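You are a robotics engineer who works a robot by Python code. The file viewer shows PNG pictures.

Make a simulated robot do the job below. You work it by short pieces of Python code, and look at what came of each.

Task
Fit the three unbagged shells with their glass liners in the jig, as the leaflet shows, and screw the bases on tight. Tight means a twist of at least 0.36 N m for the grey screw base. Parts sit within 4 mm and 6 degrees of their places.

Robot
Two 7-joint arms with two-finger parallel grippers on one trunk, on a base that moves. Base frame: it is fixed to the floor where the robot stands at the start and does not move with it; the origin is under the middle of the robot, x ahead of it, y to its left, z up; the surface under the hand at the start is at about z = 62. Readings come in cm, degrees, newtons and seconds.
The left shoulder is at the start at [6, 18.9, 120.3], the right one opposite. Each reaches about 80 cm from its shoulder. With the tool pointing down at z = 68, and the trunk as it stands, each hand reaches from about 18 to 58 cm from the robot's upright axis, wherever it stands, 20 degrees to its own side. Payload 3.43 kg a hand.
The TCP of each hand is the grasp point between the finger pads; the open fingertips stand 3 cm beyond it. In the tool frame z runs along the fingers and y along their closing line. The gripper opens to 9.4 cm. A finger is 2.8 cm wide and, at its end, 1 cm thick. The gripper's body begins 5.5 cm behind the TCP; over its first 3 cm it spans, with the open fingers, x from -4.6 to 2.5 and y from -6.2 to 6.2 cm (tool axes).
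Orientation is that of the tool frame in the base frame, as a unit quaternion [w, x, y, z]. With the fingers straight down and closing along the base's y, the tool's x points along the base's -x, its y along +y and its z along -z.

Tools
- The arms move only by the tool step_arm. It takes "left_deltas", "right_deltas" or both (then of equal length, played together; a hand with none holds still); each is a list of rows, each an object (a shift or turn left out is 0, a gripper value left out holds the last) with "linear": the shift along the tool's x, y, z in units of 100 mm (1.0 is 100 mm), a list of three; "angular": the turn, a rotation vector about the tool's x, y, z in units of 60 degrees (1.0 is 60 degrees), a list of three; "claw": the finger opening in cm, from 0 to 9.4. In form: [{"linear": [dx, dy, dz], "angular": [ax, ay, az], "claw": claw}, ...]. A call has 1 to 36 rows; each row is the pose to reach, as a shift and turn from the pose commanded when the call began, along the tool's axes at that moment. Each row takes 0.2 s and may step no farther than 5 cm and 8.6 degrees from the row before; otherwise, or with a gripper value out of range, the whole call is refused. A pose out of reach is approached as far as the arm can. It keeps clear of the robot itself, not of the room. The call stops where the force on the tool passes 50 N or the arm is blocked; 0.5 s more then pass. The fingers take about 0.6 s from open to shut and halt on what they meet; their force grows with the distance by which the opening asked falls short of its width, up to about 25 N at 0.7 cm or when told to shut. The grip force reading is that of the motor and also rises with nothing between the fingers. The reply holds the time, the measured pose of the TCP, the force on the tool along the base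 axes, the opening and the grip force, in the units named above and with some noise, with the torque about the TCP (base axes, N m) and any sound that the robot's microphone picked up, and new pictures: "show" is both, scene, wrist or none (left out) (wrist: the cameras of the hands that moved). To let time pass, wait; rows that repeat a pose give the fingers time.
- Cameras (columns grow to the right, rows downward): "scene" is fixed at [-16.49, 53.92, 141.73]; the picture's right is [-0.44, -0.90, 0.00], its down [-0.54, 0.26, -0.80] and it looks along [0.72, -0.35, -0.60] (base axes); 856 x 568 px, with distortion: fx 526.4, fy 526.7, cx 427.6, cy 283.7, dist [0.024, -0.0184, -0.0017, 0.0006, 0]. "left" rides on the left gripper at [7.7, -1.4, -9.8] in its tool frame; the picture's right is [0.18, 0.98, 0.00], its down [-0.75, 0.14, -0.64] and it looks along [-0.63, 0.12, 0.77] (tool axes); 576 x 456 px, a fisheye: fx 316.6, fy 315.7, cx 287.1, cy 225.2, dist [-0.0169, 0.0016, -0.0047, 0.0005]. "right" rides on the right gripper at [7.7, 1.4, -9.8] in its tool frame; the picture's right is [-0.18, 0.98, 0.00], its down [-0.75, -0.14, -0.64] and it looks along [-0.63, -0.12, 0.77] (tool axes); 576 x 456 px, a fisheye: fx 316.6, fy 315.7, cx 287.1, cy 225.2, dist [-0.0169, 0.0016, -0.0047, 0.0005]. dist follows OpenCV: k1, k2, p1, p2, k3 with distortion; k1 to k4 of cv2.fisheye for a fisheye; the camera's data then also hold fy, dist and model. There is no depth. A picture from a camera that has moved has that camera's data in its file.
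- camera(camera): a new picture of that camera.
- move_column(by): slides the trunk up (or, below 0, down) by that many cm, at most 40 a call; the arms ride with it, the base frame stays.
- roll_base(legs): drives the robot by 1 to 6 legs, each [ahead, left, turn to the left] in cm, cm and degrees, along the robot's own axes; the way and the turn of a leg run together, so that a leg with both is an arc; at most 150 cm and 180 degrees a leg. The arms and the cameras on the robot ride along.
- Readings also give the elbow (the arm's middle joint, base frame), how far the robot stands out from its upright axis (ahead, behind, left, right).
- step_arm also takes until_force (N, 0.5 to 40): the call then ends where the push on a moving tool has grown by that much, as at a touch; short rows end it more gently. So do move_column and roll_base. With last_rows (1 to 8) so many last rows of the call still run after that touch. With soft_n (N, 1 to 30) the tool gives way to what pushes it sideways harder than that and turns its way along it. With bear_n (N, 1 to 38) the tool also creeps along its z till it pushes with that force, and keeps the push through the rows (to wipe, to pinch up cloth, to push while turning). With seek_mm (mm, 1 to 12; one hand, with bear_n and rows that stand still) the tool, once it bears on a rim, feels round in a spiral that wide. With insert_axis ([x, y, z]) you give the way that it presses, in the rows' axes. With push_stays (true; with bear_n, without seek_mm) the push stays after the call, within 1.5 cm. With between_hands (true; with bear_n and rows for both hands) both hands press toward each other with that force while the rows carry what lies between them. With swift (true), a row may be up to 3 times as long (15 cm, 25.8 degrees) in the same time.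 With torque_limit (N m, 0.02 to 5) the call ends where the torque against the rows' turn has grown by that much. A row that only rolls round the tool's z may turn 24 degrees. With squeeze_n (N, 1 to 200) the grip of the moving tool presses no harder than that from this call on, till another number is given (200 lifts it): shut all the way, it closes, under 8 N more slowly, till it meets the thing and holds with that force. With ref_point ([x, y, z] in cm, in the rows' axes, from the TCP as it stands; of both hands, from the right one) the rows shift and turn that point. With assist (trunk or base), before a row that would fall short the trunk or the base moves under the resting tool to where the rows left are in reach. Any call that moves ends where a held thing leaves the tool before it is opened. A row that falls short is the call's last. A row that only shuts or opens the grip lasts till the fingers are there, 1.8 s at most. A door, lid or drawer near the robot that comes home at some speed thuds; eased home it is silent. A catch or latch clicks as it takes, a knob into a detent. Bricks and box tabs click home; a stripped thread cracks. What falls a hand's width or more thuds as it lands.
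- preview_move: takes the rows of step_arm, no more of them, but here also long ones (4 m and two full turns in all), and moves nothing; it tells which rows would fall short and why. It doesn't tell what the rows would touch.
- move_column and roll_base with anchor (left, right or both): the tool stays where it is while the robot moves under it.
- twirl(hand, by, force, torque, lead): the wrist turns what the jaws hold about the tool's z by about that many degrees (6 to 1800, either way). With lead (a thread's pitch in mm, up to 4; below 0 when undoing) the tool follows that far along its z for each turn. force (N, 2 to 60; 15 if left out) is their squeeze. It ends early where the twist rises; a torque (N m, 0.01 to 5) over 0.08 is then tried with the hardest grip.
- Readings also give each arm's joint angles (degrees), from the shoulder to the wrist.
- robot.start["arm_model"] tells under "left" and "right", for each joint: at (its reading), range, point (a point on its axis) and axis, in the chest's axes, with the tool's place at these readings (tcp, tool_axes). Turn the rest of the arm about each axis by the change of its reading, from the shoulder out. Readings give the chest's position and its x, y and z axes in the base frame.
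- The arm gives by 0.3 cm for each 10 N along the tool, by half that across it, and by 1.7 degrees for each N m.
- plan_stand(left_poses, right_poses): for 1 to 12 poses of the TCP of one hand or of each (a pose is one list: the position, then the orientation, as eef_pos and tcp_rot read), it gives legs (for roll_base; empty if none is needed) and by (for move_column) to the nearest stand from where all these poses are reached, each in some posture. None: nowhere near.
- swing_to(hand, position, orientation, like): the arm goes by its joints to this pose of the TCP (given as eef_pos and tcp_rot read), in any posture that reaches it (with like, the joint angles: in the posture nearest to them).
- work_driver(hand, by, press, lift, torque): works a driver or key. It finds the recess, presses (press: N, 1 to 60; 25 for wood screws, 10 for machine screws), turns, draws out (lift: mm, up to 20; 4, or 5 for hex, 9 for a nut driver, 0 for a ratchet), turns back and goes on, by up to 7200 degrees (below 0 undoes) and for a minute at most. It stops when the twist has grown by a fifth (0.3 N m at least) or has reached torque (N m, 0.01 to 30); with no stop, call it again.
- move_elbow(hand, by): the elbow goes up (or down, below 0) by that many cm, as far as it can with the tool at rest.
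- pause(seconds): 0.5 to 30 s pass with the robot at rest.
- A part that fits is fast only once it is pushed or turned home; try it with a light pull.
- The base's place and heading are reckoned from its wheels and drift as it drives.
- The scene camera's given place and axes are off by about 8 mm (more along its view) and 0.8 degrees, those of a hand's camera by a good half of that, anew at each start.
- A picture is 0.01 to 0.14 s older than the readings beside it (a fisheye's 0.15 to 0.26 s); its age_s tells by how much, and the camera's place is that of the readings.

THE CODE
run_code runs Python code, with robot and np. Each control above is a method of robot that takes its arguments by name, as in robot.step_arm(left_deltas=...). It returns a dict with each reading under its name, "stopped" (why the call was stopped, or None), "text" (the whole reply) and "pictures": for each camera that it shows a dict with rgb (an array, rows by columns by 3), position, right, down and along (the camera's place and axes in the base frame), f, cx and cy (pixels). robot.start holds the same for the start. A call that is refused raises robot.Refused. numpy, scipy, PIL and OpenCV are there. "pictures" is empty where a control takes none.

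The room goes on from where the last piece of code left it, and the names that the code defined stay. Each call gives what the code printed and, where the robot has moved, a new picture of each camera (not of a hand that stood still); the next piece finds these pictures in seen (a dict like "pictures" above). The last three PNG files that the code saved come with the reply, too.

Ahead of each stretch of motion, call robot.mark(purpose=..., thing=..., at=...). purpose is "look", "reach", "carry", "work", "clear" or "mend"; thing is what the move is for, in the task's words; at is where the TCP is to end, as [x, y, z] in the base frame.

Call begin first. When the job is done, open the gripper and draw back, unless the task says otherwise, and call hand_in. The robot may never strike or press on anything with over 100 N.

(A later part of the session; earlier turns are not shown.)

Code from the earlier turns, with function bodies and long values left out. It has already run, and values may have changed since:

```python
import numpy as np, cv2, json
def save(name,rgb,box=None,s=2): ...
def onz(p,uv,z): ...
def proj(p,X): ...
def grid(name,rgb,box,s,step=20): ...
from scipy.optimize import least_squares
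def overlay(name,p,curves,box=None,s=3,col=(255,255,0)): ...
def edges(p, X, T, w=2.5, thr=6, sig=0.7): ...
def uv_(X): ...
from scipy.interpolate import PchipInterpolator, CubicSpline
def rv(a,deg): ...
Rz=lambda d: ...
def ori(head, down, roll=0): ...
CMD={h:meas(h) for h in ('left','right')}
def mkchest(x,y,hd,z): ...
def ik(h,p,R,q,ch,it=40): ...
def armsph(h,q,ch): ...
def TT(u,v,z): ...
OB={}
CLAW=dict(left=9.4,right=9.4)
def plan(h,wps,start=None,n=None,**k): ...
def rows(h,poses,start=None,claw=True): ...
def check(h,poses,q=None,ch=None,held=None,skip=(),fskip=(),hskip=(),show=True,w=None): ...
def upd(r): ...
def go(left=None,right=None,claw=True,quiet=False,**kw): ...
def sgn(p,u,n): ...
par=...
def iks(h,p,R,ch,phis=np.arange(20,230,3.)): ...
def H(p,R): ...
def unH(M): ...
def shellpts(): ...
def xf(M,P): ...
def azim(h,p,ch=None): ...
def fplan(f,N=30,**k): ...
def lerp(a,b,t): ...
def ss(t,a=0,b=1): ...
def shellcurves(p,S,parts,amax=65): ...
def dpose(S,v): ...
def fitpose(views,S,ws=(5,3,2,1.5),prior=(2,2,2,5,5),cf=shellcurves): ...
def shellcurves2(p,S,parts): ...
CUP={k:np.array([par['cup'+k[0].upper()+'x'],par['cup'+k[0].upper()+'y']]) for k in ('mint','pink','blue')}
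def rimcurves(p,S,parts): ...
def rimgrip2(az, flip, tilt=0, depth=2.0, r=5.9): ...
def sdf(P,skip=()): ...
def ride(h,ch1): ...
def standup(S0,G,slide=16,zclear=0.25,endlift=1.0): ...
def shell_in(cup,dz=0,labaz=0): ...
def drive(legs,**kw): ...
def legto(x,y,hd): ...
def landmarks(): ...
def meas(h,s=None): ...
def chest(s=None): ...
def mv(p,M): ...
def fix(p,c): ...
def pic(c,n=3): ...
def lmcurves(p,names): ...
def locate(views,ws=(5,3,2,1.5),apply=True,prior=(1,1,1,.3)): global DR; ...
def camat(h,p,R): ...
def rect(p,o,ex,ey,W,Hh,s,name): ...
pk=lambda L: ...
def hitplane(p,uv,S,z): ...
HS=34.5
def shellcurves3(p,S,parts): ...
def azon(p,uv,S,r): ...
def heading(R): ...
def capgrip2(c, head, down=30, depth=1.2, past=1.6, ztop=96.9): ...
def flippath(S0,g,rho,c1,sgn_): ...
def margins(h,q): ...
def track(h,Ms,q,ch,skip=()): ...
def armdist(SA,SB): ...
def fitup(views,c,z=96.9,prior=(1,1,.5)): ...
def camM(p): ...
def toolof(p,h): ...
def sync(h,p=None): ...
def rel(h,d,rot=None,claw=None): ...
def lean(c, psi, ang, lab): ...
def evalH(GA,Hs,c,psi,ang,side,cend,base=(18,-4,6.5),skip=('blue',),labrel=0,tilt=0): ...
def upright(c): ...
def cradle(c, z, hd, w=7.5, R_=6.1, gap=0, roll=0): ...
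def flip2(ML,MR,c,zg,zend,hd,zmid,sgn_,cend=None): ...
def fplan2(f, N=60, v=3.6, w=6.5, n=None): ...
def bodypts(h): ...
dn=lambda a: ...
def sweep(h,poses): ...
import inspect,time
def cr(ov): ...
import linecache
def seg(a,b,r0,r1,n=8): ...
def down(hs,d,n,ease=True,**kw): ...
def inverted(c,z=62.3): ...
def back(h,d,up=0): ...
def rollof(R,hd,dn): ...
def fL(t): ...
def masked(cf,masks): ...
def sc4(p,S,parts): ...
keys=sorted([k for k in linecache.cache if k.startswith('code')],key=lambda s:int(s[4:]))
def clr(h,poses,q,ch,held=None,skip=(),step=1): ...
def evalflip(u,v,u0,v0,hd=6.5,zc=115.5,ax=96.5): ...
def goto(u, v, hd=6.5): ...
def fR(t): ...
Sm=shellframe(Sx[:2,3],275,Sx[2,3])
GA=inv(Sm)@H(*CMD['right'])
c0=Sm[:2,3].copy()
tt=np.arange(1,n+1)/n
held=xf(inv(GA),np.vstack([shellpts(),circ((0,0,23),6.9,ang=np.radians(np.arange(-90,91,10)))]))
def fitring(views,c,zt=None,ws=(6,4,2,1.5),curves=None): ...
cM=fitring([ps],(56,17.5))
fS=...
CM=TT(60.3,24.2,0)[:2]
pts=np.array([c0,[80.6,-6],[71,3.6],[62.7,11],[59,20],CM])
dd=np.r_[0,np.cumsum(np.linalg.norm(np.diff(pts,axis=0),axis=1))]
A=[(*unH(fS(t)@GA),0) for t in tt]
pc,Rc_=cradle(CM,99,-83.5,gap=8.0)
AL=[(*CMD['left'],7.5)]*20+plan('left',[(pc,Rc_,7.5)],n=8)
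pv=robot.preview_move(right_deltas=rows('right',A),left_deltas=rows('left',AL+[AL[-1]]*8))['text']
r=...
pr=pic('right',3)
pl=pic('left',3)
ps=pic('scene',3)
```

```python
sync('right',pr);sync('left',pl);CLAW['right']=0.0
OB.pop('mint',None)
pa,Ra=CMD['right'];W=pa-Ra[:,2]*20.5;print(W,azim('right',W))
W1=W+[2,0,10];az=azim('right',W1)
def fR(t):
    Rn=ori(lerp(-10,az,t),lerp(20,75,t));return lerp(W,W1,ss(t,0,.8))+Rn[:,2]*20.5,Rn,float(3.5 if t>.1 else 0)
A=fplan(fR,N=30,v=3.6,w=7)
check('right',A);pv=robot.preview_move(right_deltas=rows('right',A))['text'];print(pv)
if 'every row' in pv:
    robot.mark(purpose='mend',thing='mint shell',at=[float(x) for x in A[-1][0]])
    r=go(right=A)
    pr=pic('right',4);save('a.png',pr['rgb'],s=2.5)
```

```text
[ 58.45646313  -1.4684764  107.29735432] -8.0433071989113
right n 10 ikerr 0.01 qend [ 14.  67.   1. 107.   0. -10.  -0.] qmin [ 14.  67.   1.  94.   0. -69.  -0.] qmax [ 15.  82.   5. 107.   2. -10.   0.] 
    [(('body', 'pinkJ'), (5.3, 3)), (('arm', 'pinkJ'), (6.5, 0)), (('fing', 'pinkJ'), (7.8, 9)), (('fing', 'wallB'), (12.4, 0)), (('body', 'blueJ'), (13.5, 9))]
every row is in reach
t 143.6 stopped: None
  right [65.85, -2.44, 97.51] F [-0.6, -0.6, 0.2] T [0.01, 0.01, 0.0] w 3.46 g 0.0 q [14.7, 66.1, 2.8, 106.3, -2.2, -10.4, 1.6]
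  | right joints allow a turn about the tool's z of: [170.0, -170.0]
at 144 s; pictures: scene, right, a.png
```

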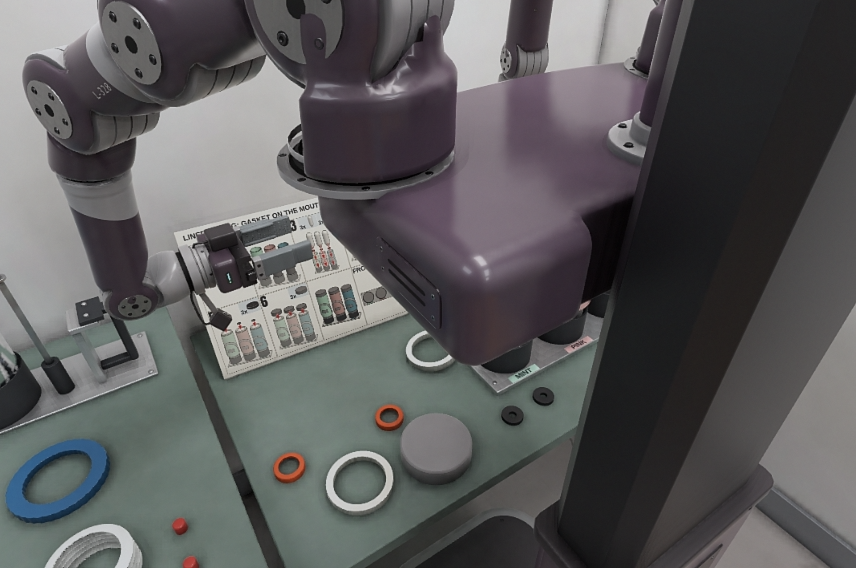

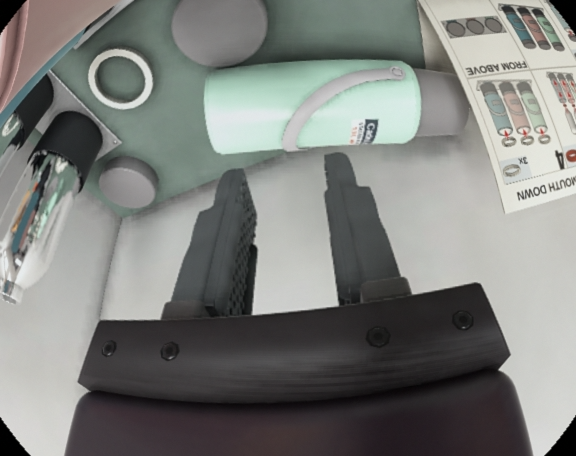

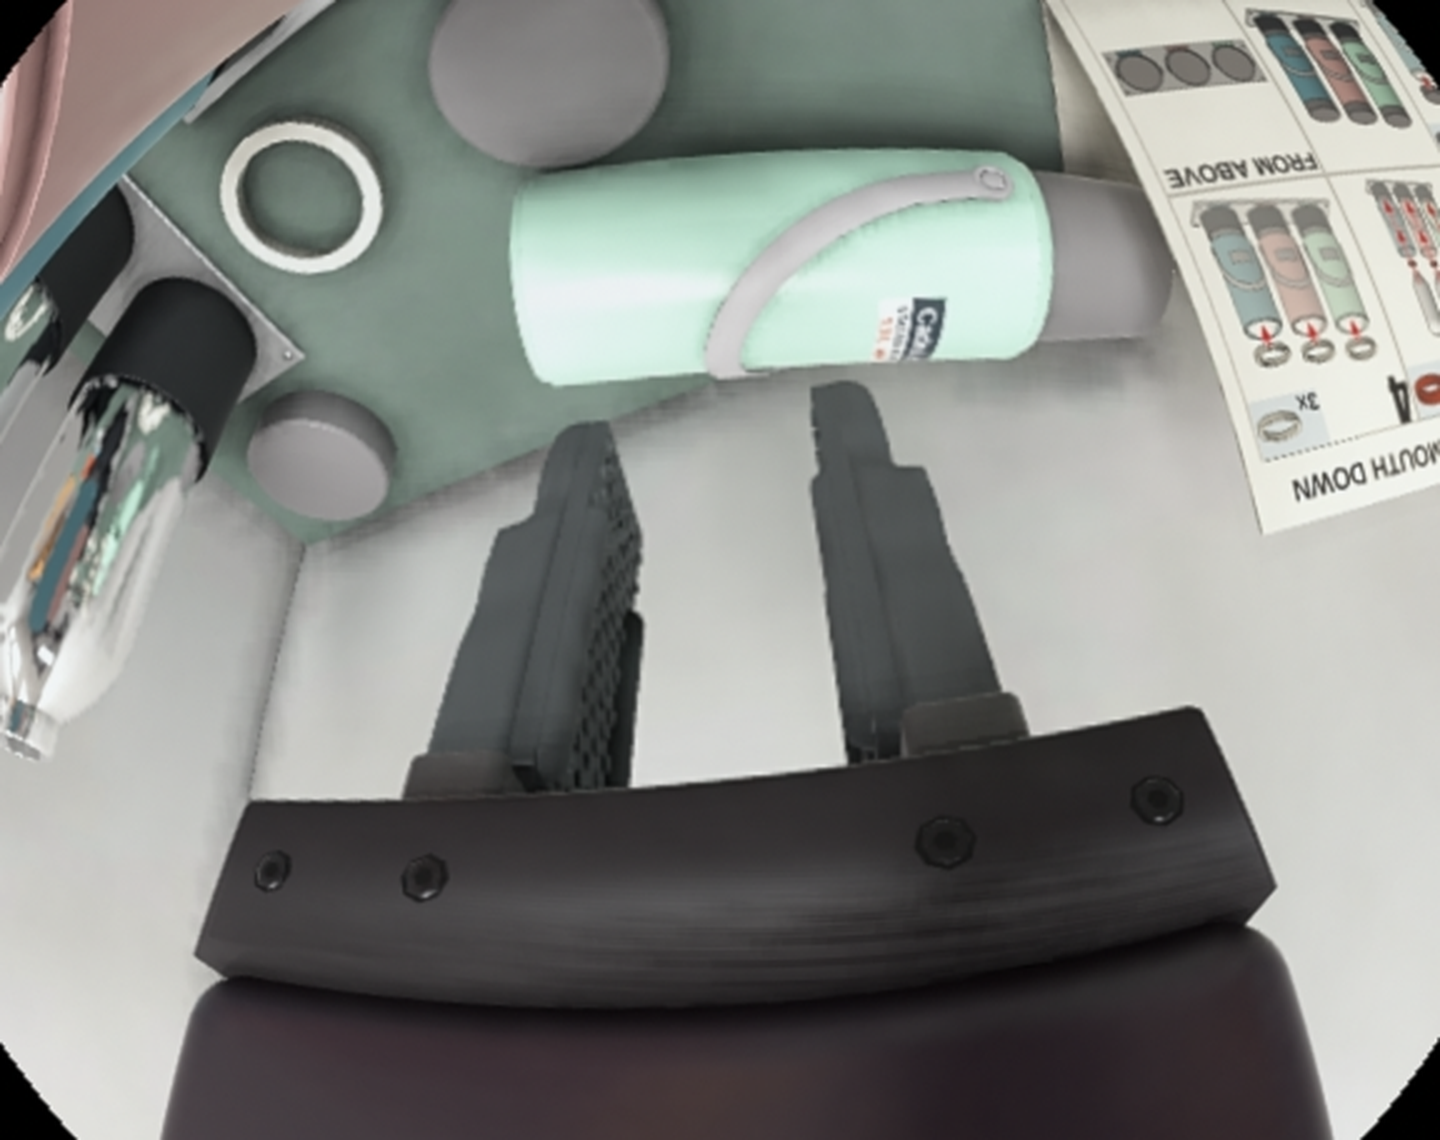

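```python
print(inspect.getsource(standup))
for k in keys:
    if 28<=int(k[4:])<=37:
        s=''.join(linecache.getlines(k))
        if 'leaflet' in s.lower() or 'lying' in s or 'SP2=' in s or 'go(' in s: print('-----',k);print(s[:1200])
ps=pic('scene',6)
S_0=robot.start['pictures']['scene']
grid('a.png',S_0['rgb'],(160,160,440,400),5);grid('b.png',ps['rgb'],(160,160,440,400),5)
```

```text
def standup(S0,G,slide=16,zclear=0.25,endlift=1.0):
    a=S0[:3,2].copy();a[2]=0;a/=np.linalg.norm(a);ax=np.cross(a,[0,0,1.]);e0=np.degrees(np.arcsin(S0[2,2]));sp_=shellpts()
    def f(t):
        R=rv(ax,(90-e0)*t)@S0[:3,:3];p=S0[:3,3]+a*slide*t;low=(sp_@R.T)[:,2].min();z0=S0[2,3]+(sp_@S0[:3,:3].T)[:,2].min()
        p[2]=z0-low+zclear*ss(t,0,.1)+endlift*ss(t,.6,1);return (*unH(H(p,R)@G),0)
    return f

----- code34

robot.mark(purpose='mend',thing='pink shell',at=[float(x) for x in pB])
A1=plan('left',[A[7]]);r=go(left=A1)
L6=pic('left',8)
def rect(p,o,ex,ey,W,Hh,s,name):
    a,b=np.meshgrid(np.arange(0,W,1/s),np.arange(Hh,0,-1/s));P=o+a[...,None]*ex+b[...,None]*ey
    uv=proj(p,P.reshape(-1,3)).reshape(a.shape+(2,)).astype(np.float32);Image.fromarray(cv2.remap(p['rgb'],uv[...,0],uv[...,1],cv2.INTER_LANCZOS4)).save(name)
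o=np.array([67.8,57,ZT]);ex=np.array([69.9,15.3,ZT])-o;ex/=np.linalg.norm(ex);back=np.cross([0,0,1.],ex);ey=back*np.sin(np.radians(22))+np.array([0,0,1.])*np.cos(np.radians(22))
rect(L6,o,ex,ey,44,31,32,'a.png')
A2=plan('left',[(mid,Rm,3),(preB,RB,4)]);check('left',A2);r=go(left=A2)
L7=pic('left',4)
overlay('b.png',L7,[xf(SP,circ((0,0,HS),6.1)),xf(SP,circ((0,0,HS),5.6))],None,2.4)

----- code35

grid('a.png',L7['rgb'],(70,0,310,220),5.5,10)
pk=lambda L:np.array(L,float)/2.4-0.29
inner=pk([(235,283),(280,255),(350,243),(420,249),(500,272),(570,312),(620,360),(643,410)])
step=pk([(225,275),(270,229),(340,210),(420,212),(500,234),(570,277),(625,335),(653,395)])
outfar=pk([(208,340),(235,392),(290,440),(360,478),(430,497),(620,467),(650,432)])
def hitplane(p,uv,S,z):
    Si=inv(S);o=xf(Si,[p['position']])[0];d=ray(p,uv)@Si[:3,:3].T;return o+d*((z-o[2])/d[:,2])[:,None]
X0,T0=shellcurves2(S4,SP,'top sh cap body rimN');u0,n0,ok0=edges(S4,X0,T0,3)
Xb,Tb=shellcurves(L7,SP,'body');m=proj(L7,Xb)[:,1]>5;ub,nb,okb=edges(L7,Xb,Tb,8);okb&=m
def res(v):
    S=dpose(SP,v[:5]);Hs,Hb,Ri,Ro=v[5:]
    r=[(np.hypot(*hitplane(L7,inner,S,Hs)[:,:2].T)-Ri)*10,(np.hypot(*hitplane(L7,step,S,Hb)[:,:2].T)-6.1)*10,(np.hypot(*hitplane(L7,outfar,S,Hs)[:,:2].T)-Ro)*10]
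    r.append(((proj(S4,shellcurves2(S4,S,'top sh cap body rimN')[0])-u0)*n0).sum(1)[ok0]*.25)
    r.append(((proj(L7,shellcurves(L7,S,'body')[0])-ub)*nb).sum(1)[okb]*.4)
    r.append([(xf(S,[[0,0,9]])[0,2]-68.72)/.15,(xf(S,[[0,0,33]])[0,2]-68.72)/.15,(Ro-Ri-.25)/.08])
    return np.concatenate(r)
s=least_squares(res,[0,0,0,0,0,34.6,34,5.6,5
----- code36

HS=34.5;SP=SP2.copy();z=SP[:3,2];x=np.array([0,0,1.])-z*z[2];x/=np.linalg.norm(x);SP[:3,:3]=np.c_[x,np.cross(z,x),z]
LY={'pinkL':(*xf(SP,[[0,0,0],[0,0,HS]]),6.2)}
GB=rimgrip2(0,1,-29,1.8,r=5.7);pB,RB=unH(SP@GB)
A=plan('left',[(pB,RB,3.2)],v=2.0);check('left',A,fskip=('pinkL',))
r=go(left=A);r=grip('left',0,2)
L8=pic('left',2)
at 144 s; pictures: a.png, b.png
```

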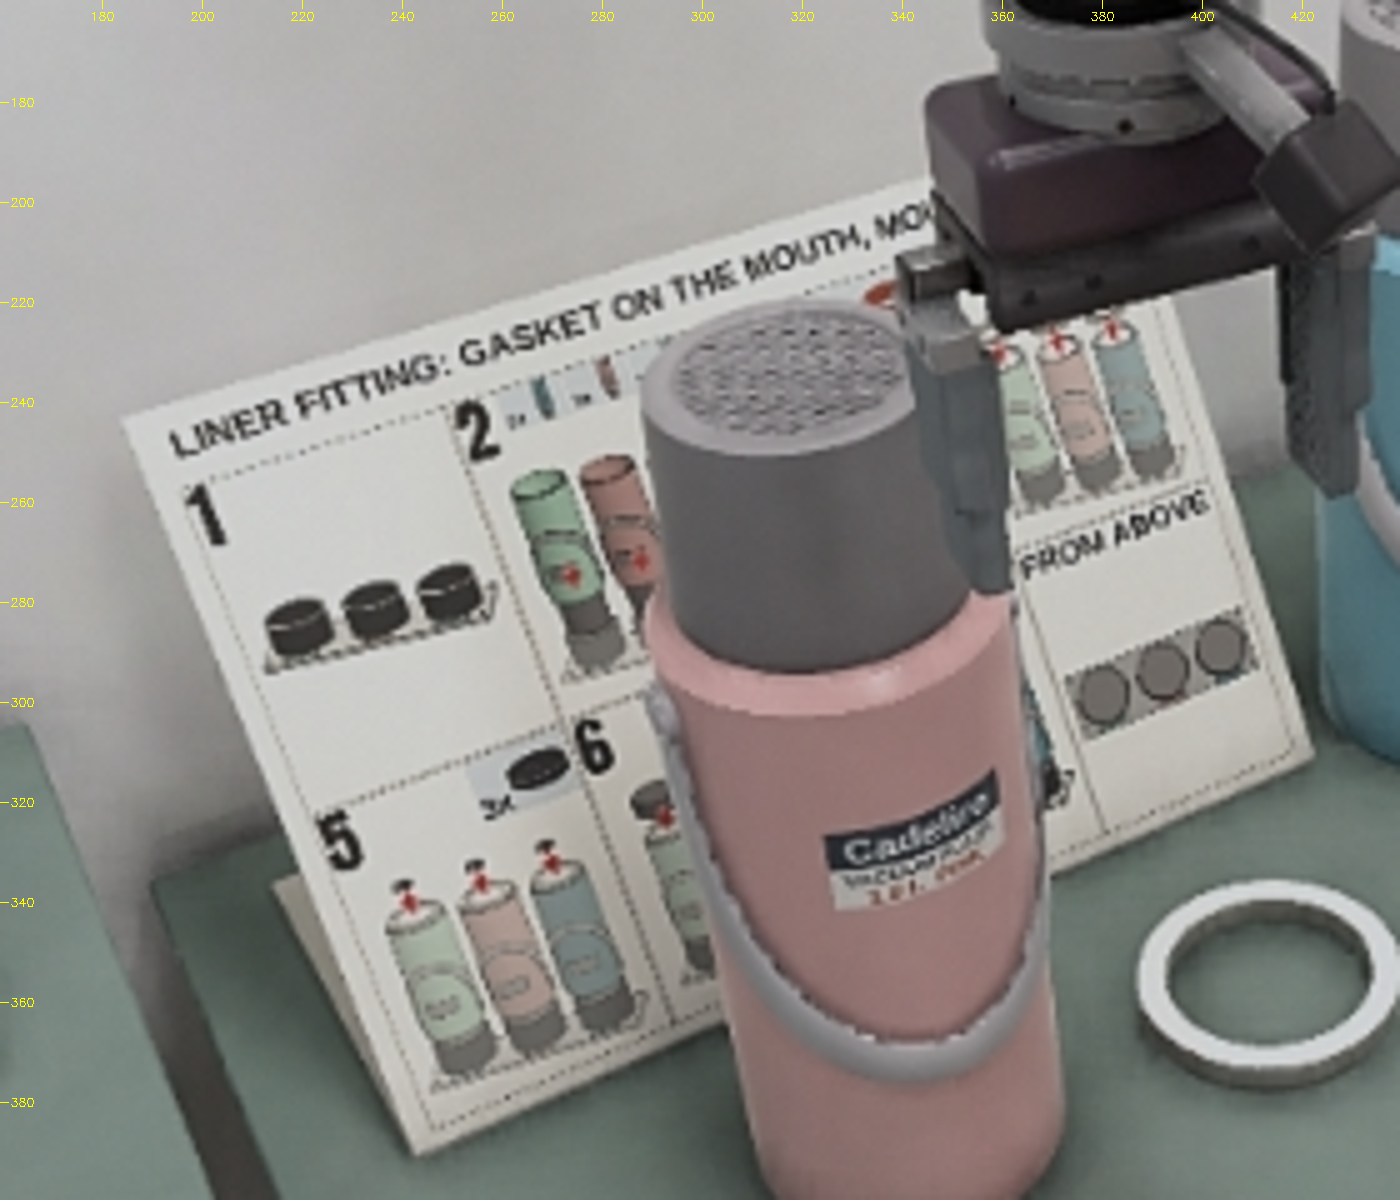

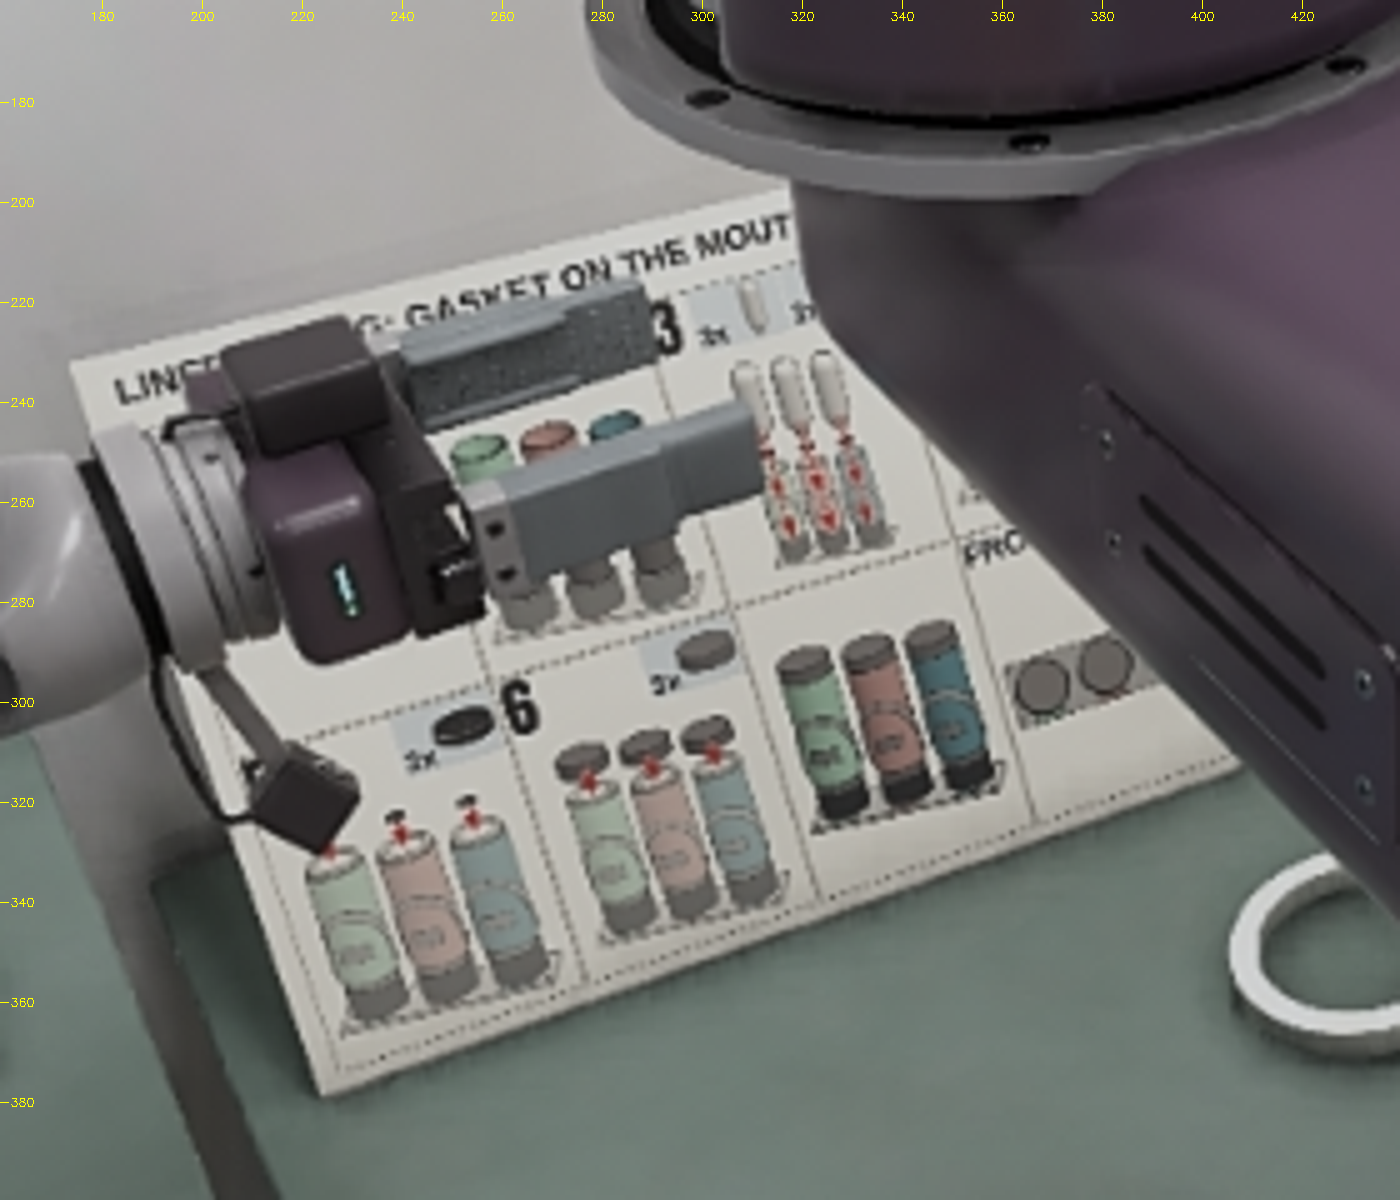

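```python
o1=onz(ps,(242.3,390.7),62.7);o2=onz(ps,(421.5,310.7),62.7);n1=onz(ps,(223.2,378.2),62.7);n2_=onz(ps,(406.5,312.6),62.7)
Lw=np.linalg.norm(o2-o1);n2=n1+(n2_-n1)/np.linalg.norm(n2_-n1)*Lw
print(o1,o2,n1,n2,Lw)
def fr(a,b): ex=(b-a)/np.linalg.norm(b-a);return H((a+b)/2,np.c_[np.cross([0,0,1.],ex),-ex,[0,0,1.]])
F0,F1=fr(o1,o2),fr(n1,n2)
for nm,q in dict(front=[0,0,0],c6=[6,0,0],c9=[9,0,0],left=[0,Lw/2,0],right=[0,-Lw/2,0]).items(): d=xf(F1,[q])[0]-xf(F0,[q])[0];print(nm,d.round(1),np.linalg.norm(d).round(1))
print(np.degrees(np.arctan2(F0[1,0],F0[0,0])),np.degrees(np.arctan2(F1[1,0],F1[0,0])))
a=onz(pr,(209,111),68.6);b=onz(pr,(416,102),68.6);print(a,b,np.linalg.norm(a-b))
z=(a-b)/np.linalg.norm(a-b);x=np.array([0,0,1.]);SP=H(a-z*34,np.c_[x,np.cross(z,x),z])
SP=fitpose([(pr,'sh cap body endN')],SP,ws=(9,6,4,2),prior=(.1,2,2,4,.5),cf=shellcurves3);print(SP.round(2),xf(SP,[[0,0,0],[0,0,HS]]).round(1),uv_(SP[:3,3]),uv_(xf(SP,[[0,0,HS]])[0]))
overlay('a.png',pr,[shellcurves3(pr,SP,'top sh cap body endN')[0],lmcurves(pr,'baseM ringR baseR')[0]],(60,0,500,230),3.5)
```

```text
[62.76732629 55.14618856 62.7       ] [68.7185011  13.74724287 62.7       ] [67.79722834 57.92184701 62.7       ] [69.70673932 16.1409548  62.7       ] 41.824504612840116
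front [3.  2.6 0. ] 4.0
c6 [3.1 2.  0. ] 3.7
c9 [3.1 1.7 0. ] 3.5
left [5.  2.8 0. ] 5.7
right [1.  2.4 0. ] 2.6
8.180333431786533 2.616766535560728
[ 75.8893474  -15.04319246  68.6       ] [83.14024662 12.75499484 68.6       ] 28.728291921658524
fit [-0.08  0.05 -0.47  1.96 -1.82] cost/pt 0.54 n 99
[[-1.000e-02 -9.800e-01 -2.200e-01  8.454e+01]
 [-3.000e-02  2.200e-01 -9.800e-01  1.833e+01]
 [ 1.000e+00 -0.000e+00 -3.000e-02  6.852e+01]
 [ 0.000e+00  0.000e+00  0.000e+00  1.000e+00]] [[ 84.5  18.3  68.5]
 [ 77.  -15.3  67.4]] [86.1  8.6] [ 74.8 -23.9]
at 144 s; pictures: a.png
```

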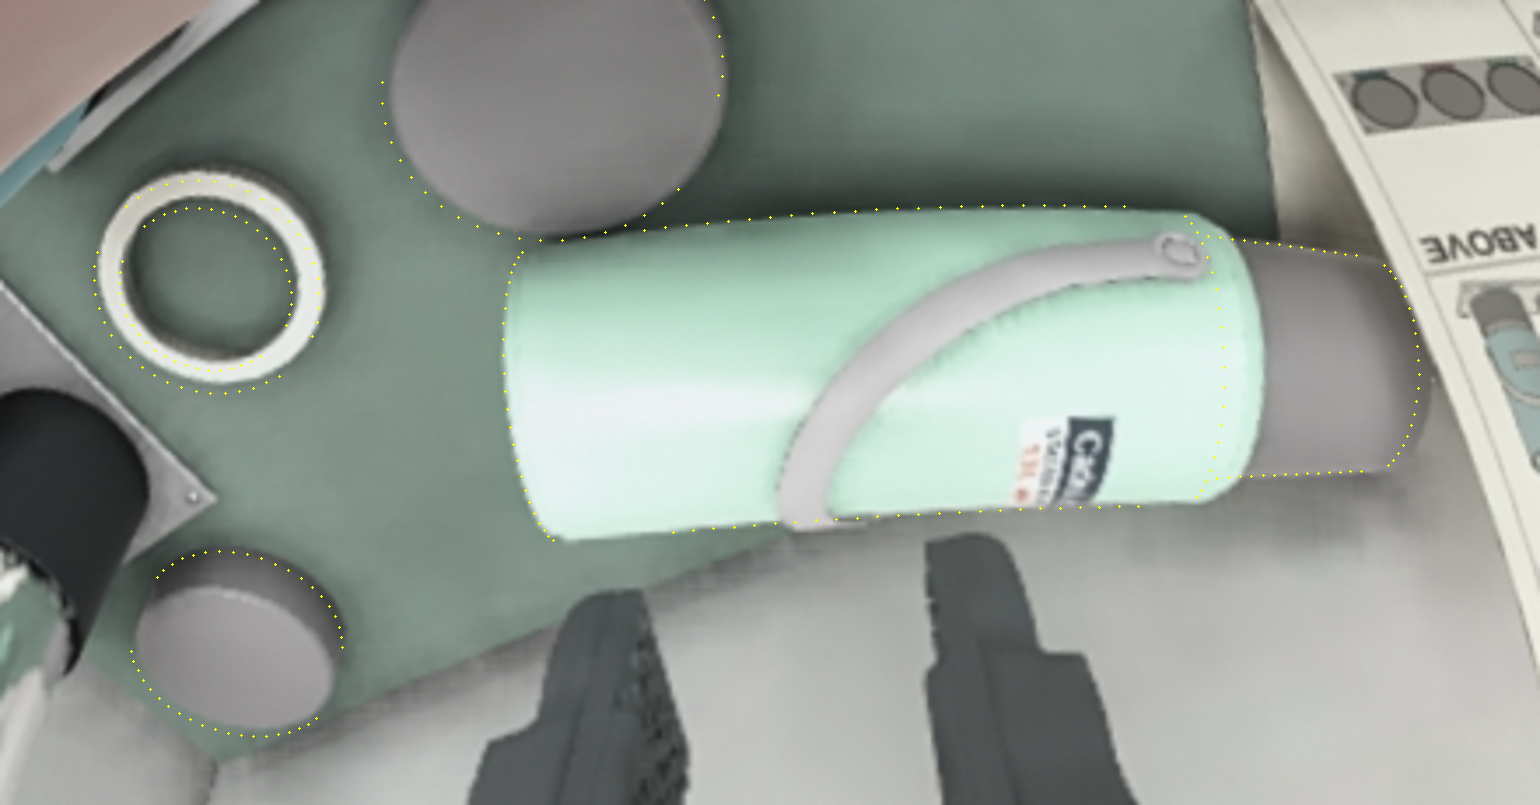

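```python
v=locate([(pr,'ringR baseR')],apply=False)
SP=fitpose([(mv(pr,H([v[0],v[1],0],np.eye(3))),'sh cap body endN')],H(np.r_[SP[:2,3],68.75],Rz(np.degrees(np.arctan2(SP[1,2],SP[0,2])))@np.array([[0,0,1],[0,-1,0],[1,0,0.]])),ws=(6,4,2),prior=(.1,2,2,4,.1),cf=shellcurves3)
print(xf(SP,[[0,0,0],[0,0,HS]]).round(1),'label az',azon(pr,(368,140),SP,6.15),'knob az',azon(pr,(397,72),SP,6.7))
def lying(S): return [(*xf(S,[[0,0,z]])[0][:2],r,62.6,68.7+r) for z,r in [(3.5,4.2),(7,4.6)]+[(z,5.6) for z in np.arange(12,29.5,2.1)]]
import itertools
def mintpath(G,SP=SP,slide=22,cend=None):
    a=SP[:3,2].copy();a[2]=0;a/=np.linalg.norm(a);ax=np.cross(a,[0,0,1.]);sp_=shellpts();z0=SP[2,3]+(sp_@SP[:3,:3].T)[:,2].min()
    def f(t):
        R=rv(ax,90*ss(t,.04,1))@SP[:3,:3];p=SP[:3,3]+a*slide*(0.13*ss(t,0,.15)+0.87*ss(t,.08,1));p[2]=z0-(sp_@R.T)[:,2].min()+.4*ss(t,0,.1)+1.5*ss(t,.6,1);return H(p,R)@G
    return f
res=[];t0=time.time()
for az,tau in [(0,0),(0,15),(0,30),(0,-15),(0,-30)]+[(a,t) for a in (45,-45,90,-90) for t in (30,-30,15,-15)]:
  for fl in (1,-1):
    G=rimgrip2(az,fl,tau,1.8,r=5.75);M=SP@G
    if M[2,2]>0.05: continue
    if min(d.min() for d in sdf(xf(M,bodypts('right'))).values())<1: continue
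    f=mintpath(G);Ms=[f(t) for t in np.linspace(0,1,9)]
    for u0,v0,zc in itertools.product((20,26),(-18,-6),(112,122,132)):
        ch=mkchest(*TT(u0,v0,0)[:2],6.5,zc)
        if u0>24 and zc<117: continue
        bb=None
        for m0,q in iks('right',*unH(M),ch,np.arange(110,210,10.))[:6]:
            if m0<3: continue
            m,cl,Q,SS=track('right',Ms,q,ch)
            if bb is None or min(m/3,cl)>min(bb[0]/3,bb[1]): bb=(m,cl,Q)
        if bb and bb[0]>0: res.append((round(min(bb[0]/3,bb[1]),1),az,tau,fl,u0,v0,zc,round(bb[0]),round(bb[1],1),bb[2][0].round(0),bb[2][-1].round(0)))
print(time.time()-t0)
for x in sorted(res,key=lambda a:-a[0])[:25]: print(*x)
```

```text
drift x,y,yaw,z [ 0.37 -0.3  -0.11  0.17] cost/pt 0.13 119
fit [ 0.13 -0.16 -0.07 -0.54  0.04] cost/pt 0.35 n 91
[[ 84.7  18.4  68.9]
 [ 76.8 -15.2  68.9]] label az (np.float64(-13.3), np.float64(14.3)) knob az (np.float64(71.0), np.float64(10.4))
4.612945079803467
-5.1 0 -30 1 20 -6 112 1 -5.1 [ 17.  89.  34.  47. -58. -85.  98.] [-26.  57. -11.  83. -38.  35.  74.]
-5.1 0 -30 -1 20 -6 112 1 -5.1 [ 17.  89.  34.  47. -58. -85. -82.] [ -26.   57.  -11.   83.  -38.   35. -106.]
at 144 s; pictures: none, as the robot has not moved
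```

```python
def armclr(h,q,ch,M,skip=()):
    S=armsph(h,q,ch);d={k:float((x-S[:,3]).min()) for k,x in sdf(S[:,:3],skip).items()}
    for k,x in sdf(xf(M,bodypts(h)[::2]),skip).items(): d['b_'+k]=float(x.min())
    k=min(d,key=d.get);return round(d[k],1),k
res=[]
for az,tau in [(0,0),(0,15),(0,30),(0,-15),(0,-30)]+[(a,t) for a in (45,-45,90,-90) for t in (40,-40,30,-30,15,-15)]:
  for fl in (1,-1):
    G=rimgrip2(az,fl,tau,1.8,r=5.75);M=SP@G
    if M[2,2]>0.05: continue
    bb=None
    for u0,v0,zc in itertools.product((20,24,28),(-30,-18,-6,4),(108,117,124,132)):
        ch=mkchest(*TT(u0,v0,0)[:2],6.5,zc)
        for m0,q in iks('right',*unH(M),ch,np.arange(110,210,5.)):
            if m0<4: continue
            c=armclr('right',q,ch,M)
            if bb is None or c[0]>bb[0][0]: bb=(c,u0,v0,zc,round(m0),q.round(0))
    if bb: print(az,tau,fl,M[:3,2].round(2),*bb)
```

```text
0 0 1 [ 0.23  0.97 -0.  ] (0.4, 'lin3') 24 -18 108 28 [  7.  83.  34.  48. -77. -87. 105.]
0 0 -1 [ 0.23  0.97 -0.  ] (0.4, 'lin3') 24 -18 108 28 [  7.  83.  34.  48. -77. -87. -75.]
0 15 1 [-0.03  1.   -0.  ] (-0.0, 'lin3') 28 -18 108 24 [  8.  83.  38.  39. -93. -91. 110.]
0 15 -1 [-0.03  1.   -0.  ] (-0.0, 'lin3') 28 -18 108 24 [  8.  83.  38.  39. -93. -91. -70.]
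0 30 1 [-0.29  0.96 -0.  ] (-0.2, 'blueJ') 28 -18 108 17 [   7.   98.   16.   36. -105.  -98.  119.]
0 30 -1 [-0.29  0.96 -0.  ] (-0.2, 'blueJ') 28 -18 108 17 [   7.   98.   16.   36. -105.  -98.  -61.]
0 -15 1 [ 0.47  0.88 -0.  ] (3.6, 'lin3') 28 -30 108 21 [-18.  85.  20.  80. -37. -94.  87.]
0 -15 -1 [ 0.47  0.88 -0.  ] (3.6, 'lin3') 28 -30 108 21 [-18.  85.  20.  80. -37. -94. -93.]
0 -30 1 [ 0.68  0.73 -0.  ] (0.7, 'blueJ') 28 -30 108 15 [ -28.   86.   19.   86.  -13. -100.   88.]
0 -30 -1 [ 0.68  0.73 -0.  ] (0.7, 'blueJ') 28 -30 108 15 [ -28.   86.   19.   86.  -13. -100.  -92.]
45 40 1 [-0.27  0.85 -0.46] (4.6, 'blueJ') 28 -6 108 33 [  19.   76.   20.   63. -126.  -74.   71.]
45 40 -1 [-0.27  0.85 -0.46] (4.6, 'blueJ') 28 -6 108 33 [  19.   76.   20.   63. -126.  -74. -109.]
45 30 1 [-0.15  0.92 -0.35] (2.7, 'lin3') 28 -6 108 37 [  21.   71.   39.   50. -119.  -78.   68.]
45 30 -1 [-0.15  0.92 -0.35] (2.7, 'lin3') 28 -6 108 37 [  21.   71.   39.   50. -119.  -78. -112.]
45 15 1 [ 0.04  0.98 -0.18] (1.2, 'lin3') 24 -18 108 36 [  6.  76.  39.  49. -90. -79.  61.]
45 15 -1 [ 0.04  0.98 -0.18] (1.2, 'lin3') 24 -18 108 36 [   6.   76.   39.   49.  -90.  -79. -119.]
-45 -40 1 [ 0.62  0.64 -0.46] (5.7, 'blueJ') 24 -18 108 18 [ -3.  79.   5.  96. -37. -63. 127.]
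-45 -40 -1 [ 0.62  0.64 -0.46] (5.7, 'blueJ') 24 -18 108 18 [ -3.  79.   5.  96. -37. -63. -53.]
-45 -30 1 [ 0.54  0.76 -0.35] (4.2, 'lin3') 24 -18 108 35 [  1.  75.  23.  78. -51. -66. 135.]
-45 -30 -1 [ 0.54  0.76 -0.35] (4.2, 'lin3') 24 -18 108 35 [  1.  75.  23.  78. -51. -66. -45.]
-45 -15 1 [ 0.4   0.9  -0.18] (1.0, 'lin3') 24 -18 108 24 [  6.  78.  34.  52. -69. -74. 148.]
-45 -15 -1 [ 0.4   0.9  -0.18] (1.0, 'lin3') 24 -18 108 41 [  6.  78.  34.  52. -69. -74. -32.]
90 40 1 [ 0.17  0.75 -0.64] (4.2, 'b_table') 24 -30 108 22 [-22.  78.   9.  88. -52. -47.   5.]
90 40 -1 [ 0.17  0.75 -0.64] (4.7, 'b_baseM') 24 -18 108 5 [ -3.  75.  14.  91. 113.  50.  -0.]
90 30 1 [ 0.2   0.84 -0.5 ] (1.9, 'b_table') 20 -30 108 15 [-18.  88.   3.  80. -58. -54.  10.]
90 30 -1 [ 0.2   0.84 -0.5 ] (1.4, 'blueJ') 28 -30 108 6 [ -22.   53.   80.   32.  -57.  -51. -166.]
90 15 1 [ 0.22  0.94 -0.26] (-1.3, 'b_table') 20 -30 108 46 [-15.  84.  34.  48. -60. -67.  13.]
90 15 -1 [ 0.22  0.94 -0.26] (0.6, 'blueJ') 28 -30 108 5 [ -19.   66.   80.   19.  -56.  -66. -167.]
-90 -40 1 [ 0.17  0.75 -0.64] (4.2, 'lin3') 28 -18 108 12 [   3.   78.   15.   72.  -86.  -47. -160.]
-90 -40 -1 [ 0.17  0.75 -0.64] (4.2, 'lin3') 28 -18 108 27 [  3.  78.  15.  72. -86. -47.  20.]
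-90 -30 1 [ 0.2   0.84 -0.5 ] (2.0, 'lin3') 28 -18 108 9 [   5.   81.   20.   65.  -85.  -57. -163.]
-90 -30 -1 [ 0.2   0.84 -0.5 ] (1.9, 'b_table') 28 -18 108 32 [  5.  81.  20.  65. -85. -57.  17.]
-90 -15 1 [ 0.22  0.94 -0.26] (-0.1, 'lin3') 28 -18 108 18 [   8.   83.   45.   26.  -86.  -72. -154.]
-90 -15 -1 [ 0.22  0.94 -0.26] (-1.3, 'lin3') 28 -30 108 24 [ -9.  94.  11.  60. -66. -68.  14.]
at 144 s; pictures: none, as the robot has not moved
```

```python
LAB=-15.
def standS(t,slide=21,SP=SP):
    a=SP[:3,2].copy();a[2]=0;a/=np.linalg.norm(a);ax=np.cross(a,[0,0,1.]);sp_=shellpts();z0=SP[2,3]+(sp_@SP[:3,:3].T)[:,2].min()
    R=rv(ax,90*ss(t,.04,1))@SP[:3,:3];p=SP[:3,3]+a*slide*(0.15*ss(t,0,.15)+0.85*ss(t,.08,1));p[2]=z0-(sp_@R.T)[:,2].min()+.4*ss(t,0,.1)+1.5*ss(t,.6,1);return H(p,R)
Sup=standS(1);yaw0=np.degrees(np.arctan2(Sup[1,0],Sup[0,0]));dyaw=(186.5-LAB-yaw0+180)%360-180;print(Sup.round(2),yaw0,dyaw)
def carryS(t,dy=dyaw):
    return H(np.r_[lerp(Sup[:2,3],CUP['mint'],ss(t)),lerp(Sup[2,3],71.7,ss(t,0,.6))],Rz(dy*t)@Sup[:3,:3])
res=[];t0=time.time()
for az,tau in [(0,-12),(0,-20),(-25,-25),(-45,-30),(-45,-40),(45,35),(90,35),(-90,-35)]:
  for fl in (1,-1):
    G=rimgrip2(az,fl,tau,1.8,r=5.75);M=SP@G
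    M1=[standS(t)@G for t in np.linspace(0,.4,6)];M2=[standS(t)@G for t in np.linspace(.4,1,10)];M3=[carryS(t)@G for t in np.linspace(0,1,12)]+[shell_in('mint',z,LAB)@G for z in (4,0)]
    for u0,v0,zc in itertools.product((24,28),(-26,-16,-6),(114,122)):
        ch=mkchest(*TT(u0,v0,0)[:2],6.5,zc);ch2=mkchest(*TT(u0,v0,0)[:2],6.5,136)
        L=[(armclr('right',q,ch,M)[0],m0,q) for m0,q in iks('right',*unH(M),ch,np.arange(150,190,5.)) if m0>4]
        if not L: continue
        c0_,m0,q=max(L,key=lambda a:min(a[0],4)+min(a[1],20)/20)
        if c0_<1.5: continue
        m1,cl1,Q,_=track('right',M1,q,ch);q=Q[-1]
        for z in np.linspace(zc,136,5): q,_e=ik('right',*unH(M1[-1]),q,mkchest(*TT(u0,v0,0)[:2],6.5,z))
        m2,cl2,Q2,_=track('right',M2,q,ch2);m3,cl3,Q3,_=track('right',M3,Q2[-1],ch2)
        res.append((min(m1,m2,m3),az,tau,fl,u0,v0,zc,c0_,round(m1),round(cl1,1),round(m2),round(cl2,1),round(m3),round(cl3,1),Q[0].round(0),Q2[-1].round(0),Q3[-1].round(0)))
print(time.time()-t0,len(res))
for x in sorted(res,key=lambda a:-(min(a[8],a[10],15)+min(a[12],15)*.5+min(a[7],4)))[:24]: print(*x[1:])
```

```text
[[ 0.23 -0.97  0.   79.91]
 [ 0.97  0.23  0.   -2.09]
 [-0.    0.    1.   64.59]
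 [ 0.    0.    0.    1.  ]] 76.79593761436998 124.70406238563004
21.150007009506226 115
-45 -40 1 28 -6 122 4.4 17 4.4 -1 2.7 -1 2.7 [ 18.  95.  30.  51. -60. -60. 132.] [-32. 102. -13.  47. 133. -61. -53.] [-78.  70.  30. 117.  12. -76.  11.]
-45 -40 1 28 -6 114 5.7 35 4.9 -2 2.7 -2 2.7 [ 18.  77.  33.  71. -58. -63. 127.] [-32. 102. -14.  47. 133. -61. -53.] [-78.  71.  28. 119.  12. -77.  12.]
-25 -25 1 28 -6 114 3.5 22 2.5 -3 4.9 -3 2.2 [ 23.  90.  23.  67. -71. -80. 113.] [-29.  90. -15.  73. 133. -34. -66.] [-66.  70.  17. 127.  -7. -59.  -9.]
0 -20 1 28 -16 114 2.5 20 2.0 -4 4.5 -4 2.6 [  6.  92.  30.  62. -56. -93.  86.] [-38.  93. -16.  66. 146. -31. -95.] [-67.  62.  19. 110. -25. -29. -14.]
-45 -30 1 28 -6 114 4.2 30 1.9 -6 2.2 -6 2.2 [ 22.  82.  30.  62. -72. -68. 136.] [-29.  99. -18.  56. 141. -52. -59.] [-76.  76.   9. 130.   9. -64.  10.]
-25 -25 1 24 -6 114 1.5 8 1.5 -5 4.9 -5 2.2 [ 21. 104.  -4.  76. -69. -78. 118.] [-27.  98. -17.  57. 142. -41. -80.] [-55.  73.   8. 130. -13. -54. -15.]
-45 -30 1 28 -6 122 2.9 6 1.9 -6 2.2 -6 2.2 [ 22. 106.  17.  47. -74. -66. 141.] [-29.  99. -18.  56. 141. -52. -59.] [-76.  75.   9. 130.   9. -64.  10.]
0 -12 1 28 -16 114 2.8 18 0.2 -6 4.7 -6 4.1 [  9.  94.  28.  58. -67. -90.  90.] [-35.  95. -18.  60. -16.  37.  68.] [-70.  32.  73.  66. -86.  -7.  52.]
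0 -12 -1 28 -16 114 2.8 18 0.2 -6 2.4 -6 2.4 [  9.  94.  28.  58. -67. -90. -90.] [ -35.   95.  -18.   60.  -16.   37. -112.] [ -70.   32.   73.   66.  -86.   -7. -128.]
-25 -25 1 28 -16 114 4.3 24 2.0 -7 4.9 -7 2.2 [  6.  88.  25.  72. -52. -83. 109.] [-38. 105. -19.  41. 149. -54. -78.] [-74.  77.  -7. 124.  -4. -40.  -2.]
-25 -25 1 28 -16 122 3.8 -2 2.2 -7 4.9 -7 2.2 [  6. 114.   5.  61. -53. -80. 113.] [-38. 105. -19.  41. 149. -54. -78.] [-74.  78.  -8. 125.  -4. -40.  -2.]
-25 -25 1 28 -26 114 4.2 30 2.5 -10 4.9 -10 2.2 [-13.  82.  40.  58. -34. -80. 113.] [-45. 116. -17.  10. 156. -71. -83.] [-78.  41.  76.  37.  65.   1. -66.]
-25 -25 -1 28 -26 114 4.2 30 2.5 -10 3.7 -10 3.7 [-13.  82.  40.  58. -34. -80. -67.] [ -44.   84.   -8.   86.   77.  -22. -172.] [ -78.   45.   63.   52.  -10.   -5. -172.]
-25 -25 -1 28 -16 114 4.3 24 2.0 -10 3.7 -10 3.7 [  6.  88.  25.  72. -52. -83. -71.] [ -37.   89.  -22.  100.   71.  -22. -172.] [ -74.   23.   95.   49.  -14.  -12. -172.]
-45 -30 1 24 -26 114 4.2 28 1.9 -10 2.2 -10 2.2 [-11.  84.  30.  57. -40. -61. 138.] [-42. 103. -10.  25. 155. -70. -64.] [-77.  51.  58.  49.  50. -11. -35.]
-45 -30 1 24 -16 114 4.2 20 1.9 -10 2.2 -10 2.2 [  5.  92.  10.  73. -54. -66. 135.] [-35. 105. -10.  25. 151. -68. -68.] [-73.  37.  71.  66.  16. -24.  -3.]
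-45 -30 1 28 -26 114 4.2 36 1.9 -10 2.2 -10 2.2 [-12.  76.  44.  55. -37. -65. 134.] [-45. 110. -14.  17. 155. -76. -64.] [ -84.  132.  -26.    2.  164.  -66. -147.]
-45 -30 1 28 -26 122 4.2 13 1.9 -10 2.2 -10 2.2 [-12.  99.  33.  38. -38. -61. 138.] [-45. 110. -14.  17. 155. -76. -64.] [ -84.  132.  -26.    2.  164.  -66. -147.]
-45 -30 1 28 -16 114 4.2 31 1.9 -10 2.2 -10 2.2 [  5.  81.  31.  68. -53. -69. 131.] [-38. 101.  -7.  32. 149. -65. -62.] [ -83.  135.  -26.    2.  164.  -77. -147.]
-45 -30 1 28 -16 122 4.2 9 1.9 -10 2.2 -10 2.2 [  5. 103.  22.  51. -55. -66. 135.] [-38. 101.  -7.  32. 149. -65. -62.] [ -83.  135.  -26.    2.  164.  -77. -147.]
-45 -30 -1 24 -26 114 4.2 28 1.9 -10 2.2 -10 2.2 [-11.  84.  30.  57. -40. -61. -42.] [ -42.   95.  -25.   85.   94.  -29. -172.] [ -75.   86.  -18.  106.    7.  -23. -172.]
-45 -30 -1 24 -16 114 4.2 20 1.9 -10 2.2 -10 2.2 [  5.  92.  10.  73. -54. -66. -45.] [ -35.   93.  -25.   93.   87.  -28. -172.] [ -72.   81.  -12.  123.    6.  -42. -172.]
-45 -30 -1 28 -26 114 4.2 36 1.9 -10 2.2 -10 2.2 [-12.  76.  44.  55. -37. -65. -46.] [ -45.   85.   -8.   83.   98.  -30. -172.] [ -81.   80.   -8.  104.   13.  -26. -172.]
-45 -30 -1 28 -26 122 4.2 13 1.9 -10 2.2 -10 2.2 [-12.  99.  33.  38. -38. -61. -42.] [ -45.   85.   -9.   83.   98.  -30. -172.] [ -81.   80.   -9.  104.   13.  -26. -172.]
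at 144 s; pictures: none, as the robot has not moved
```

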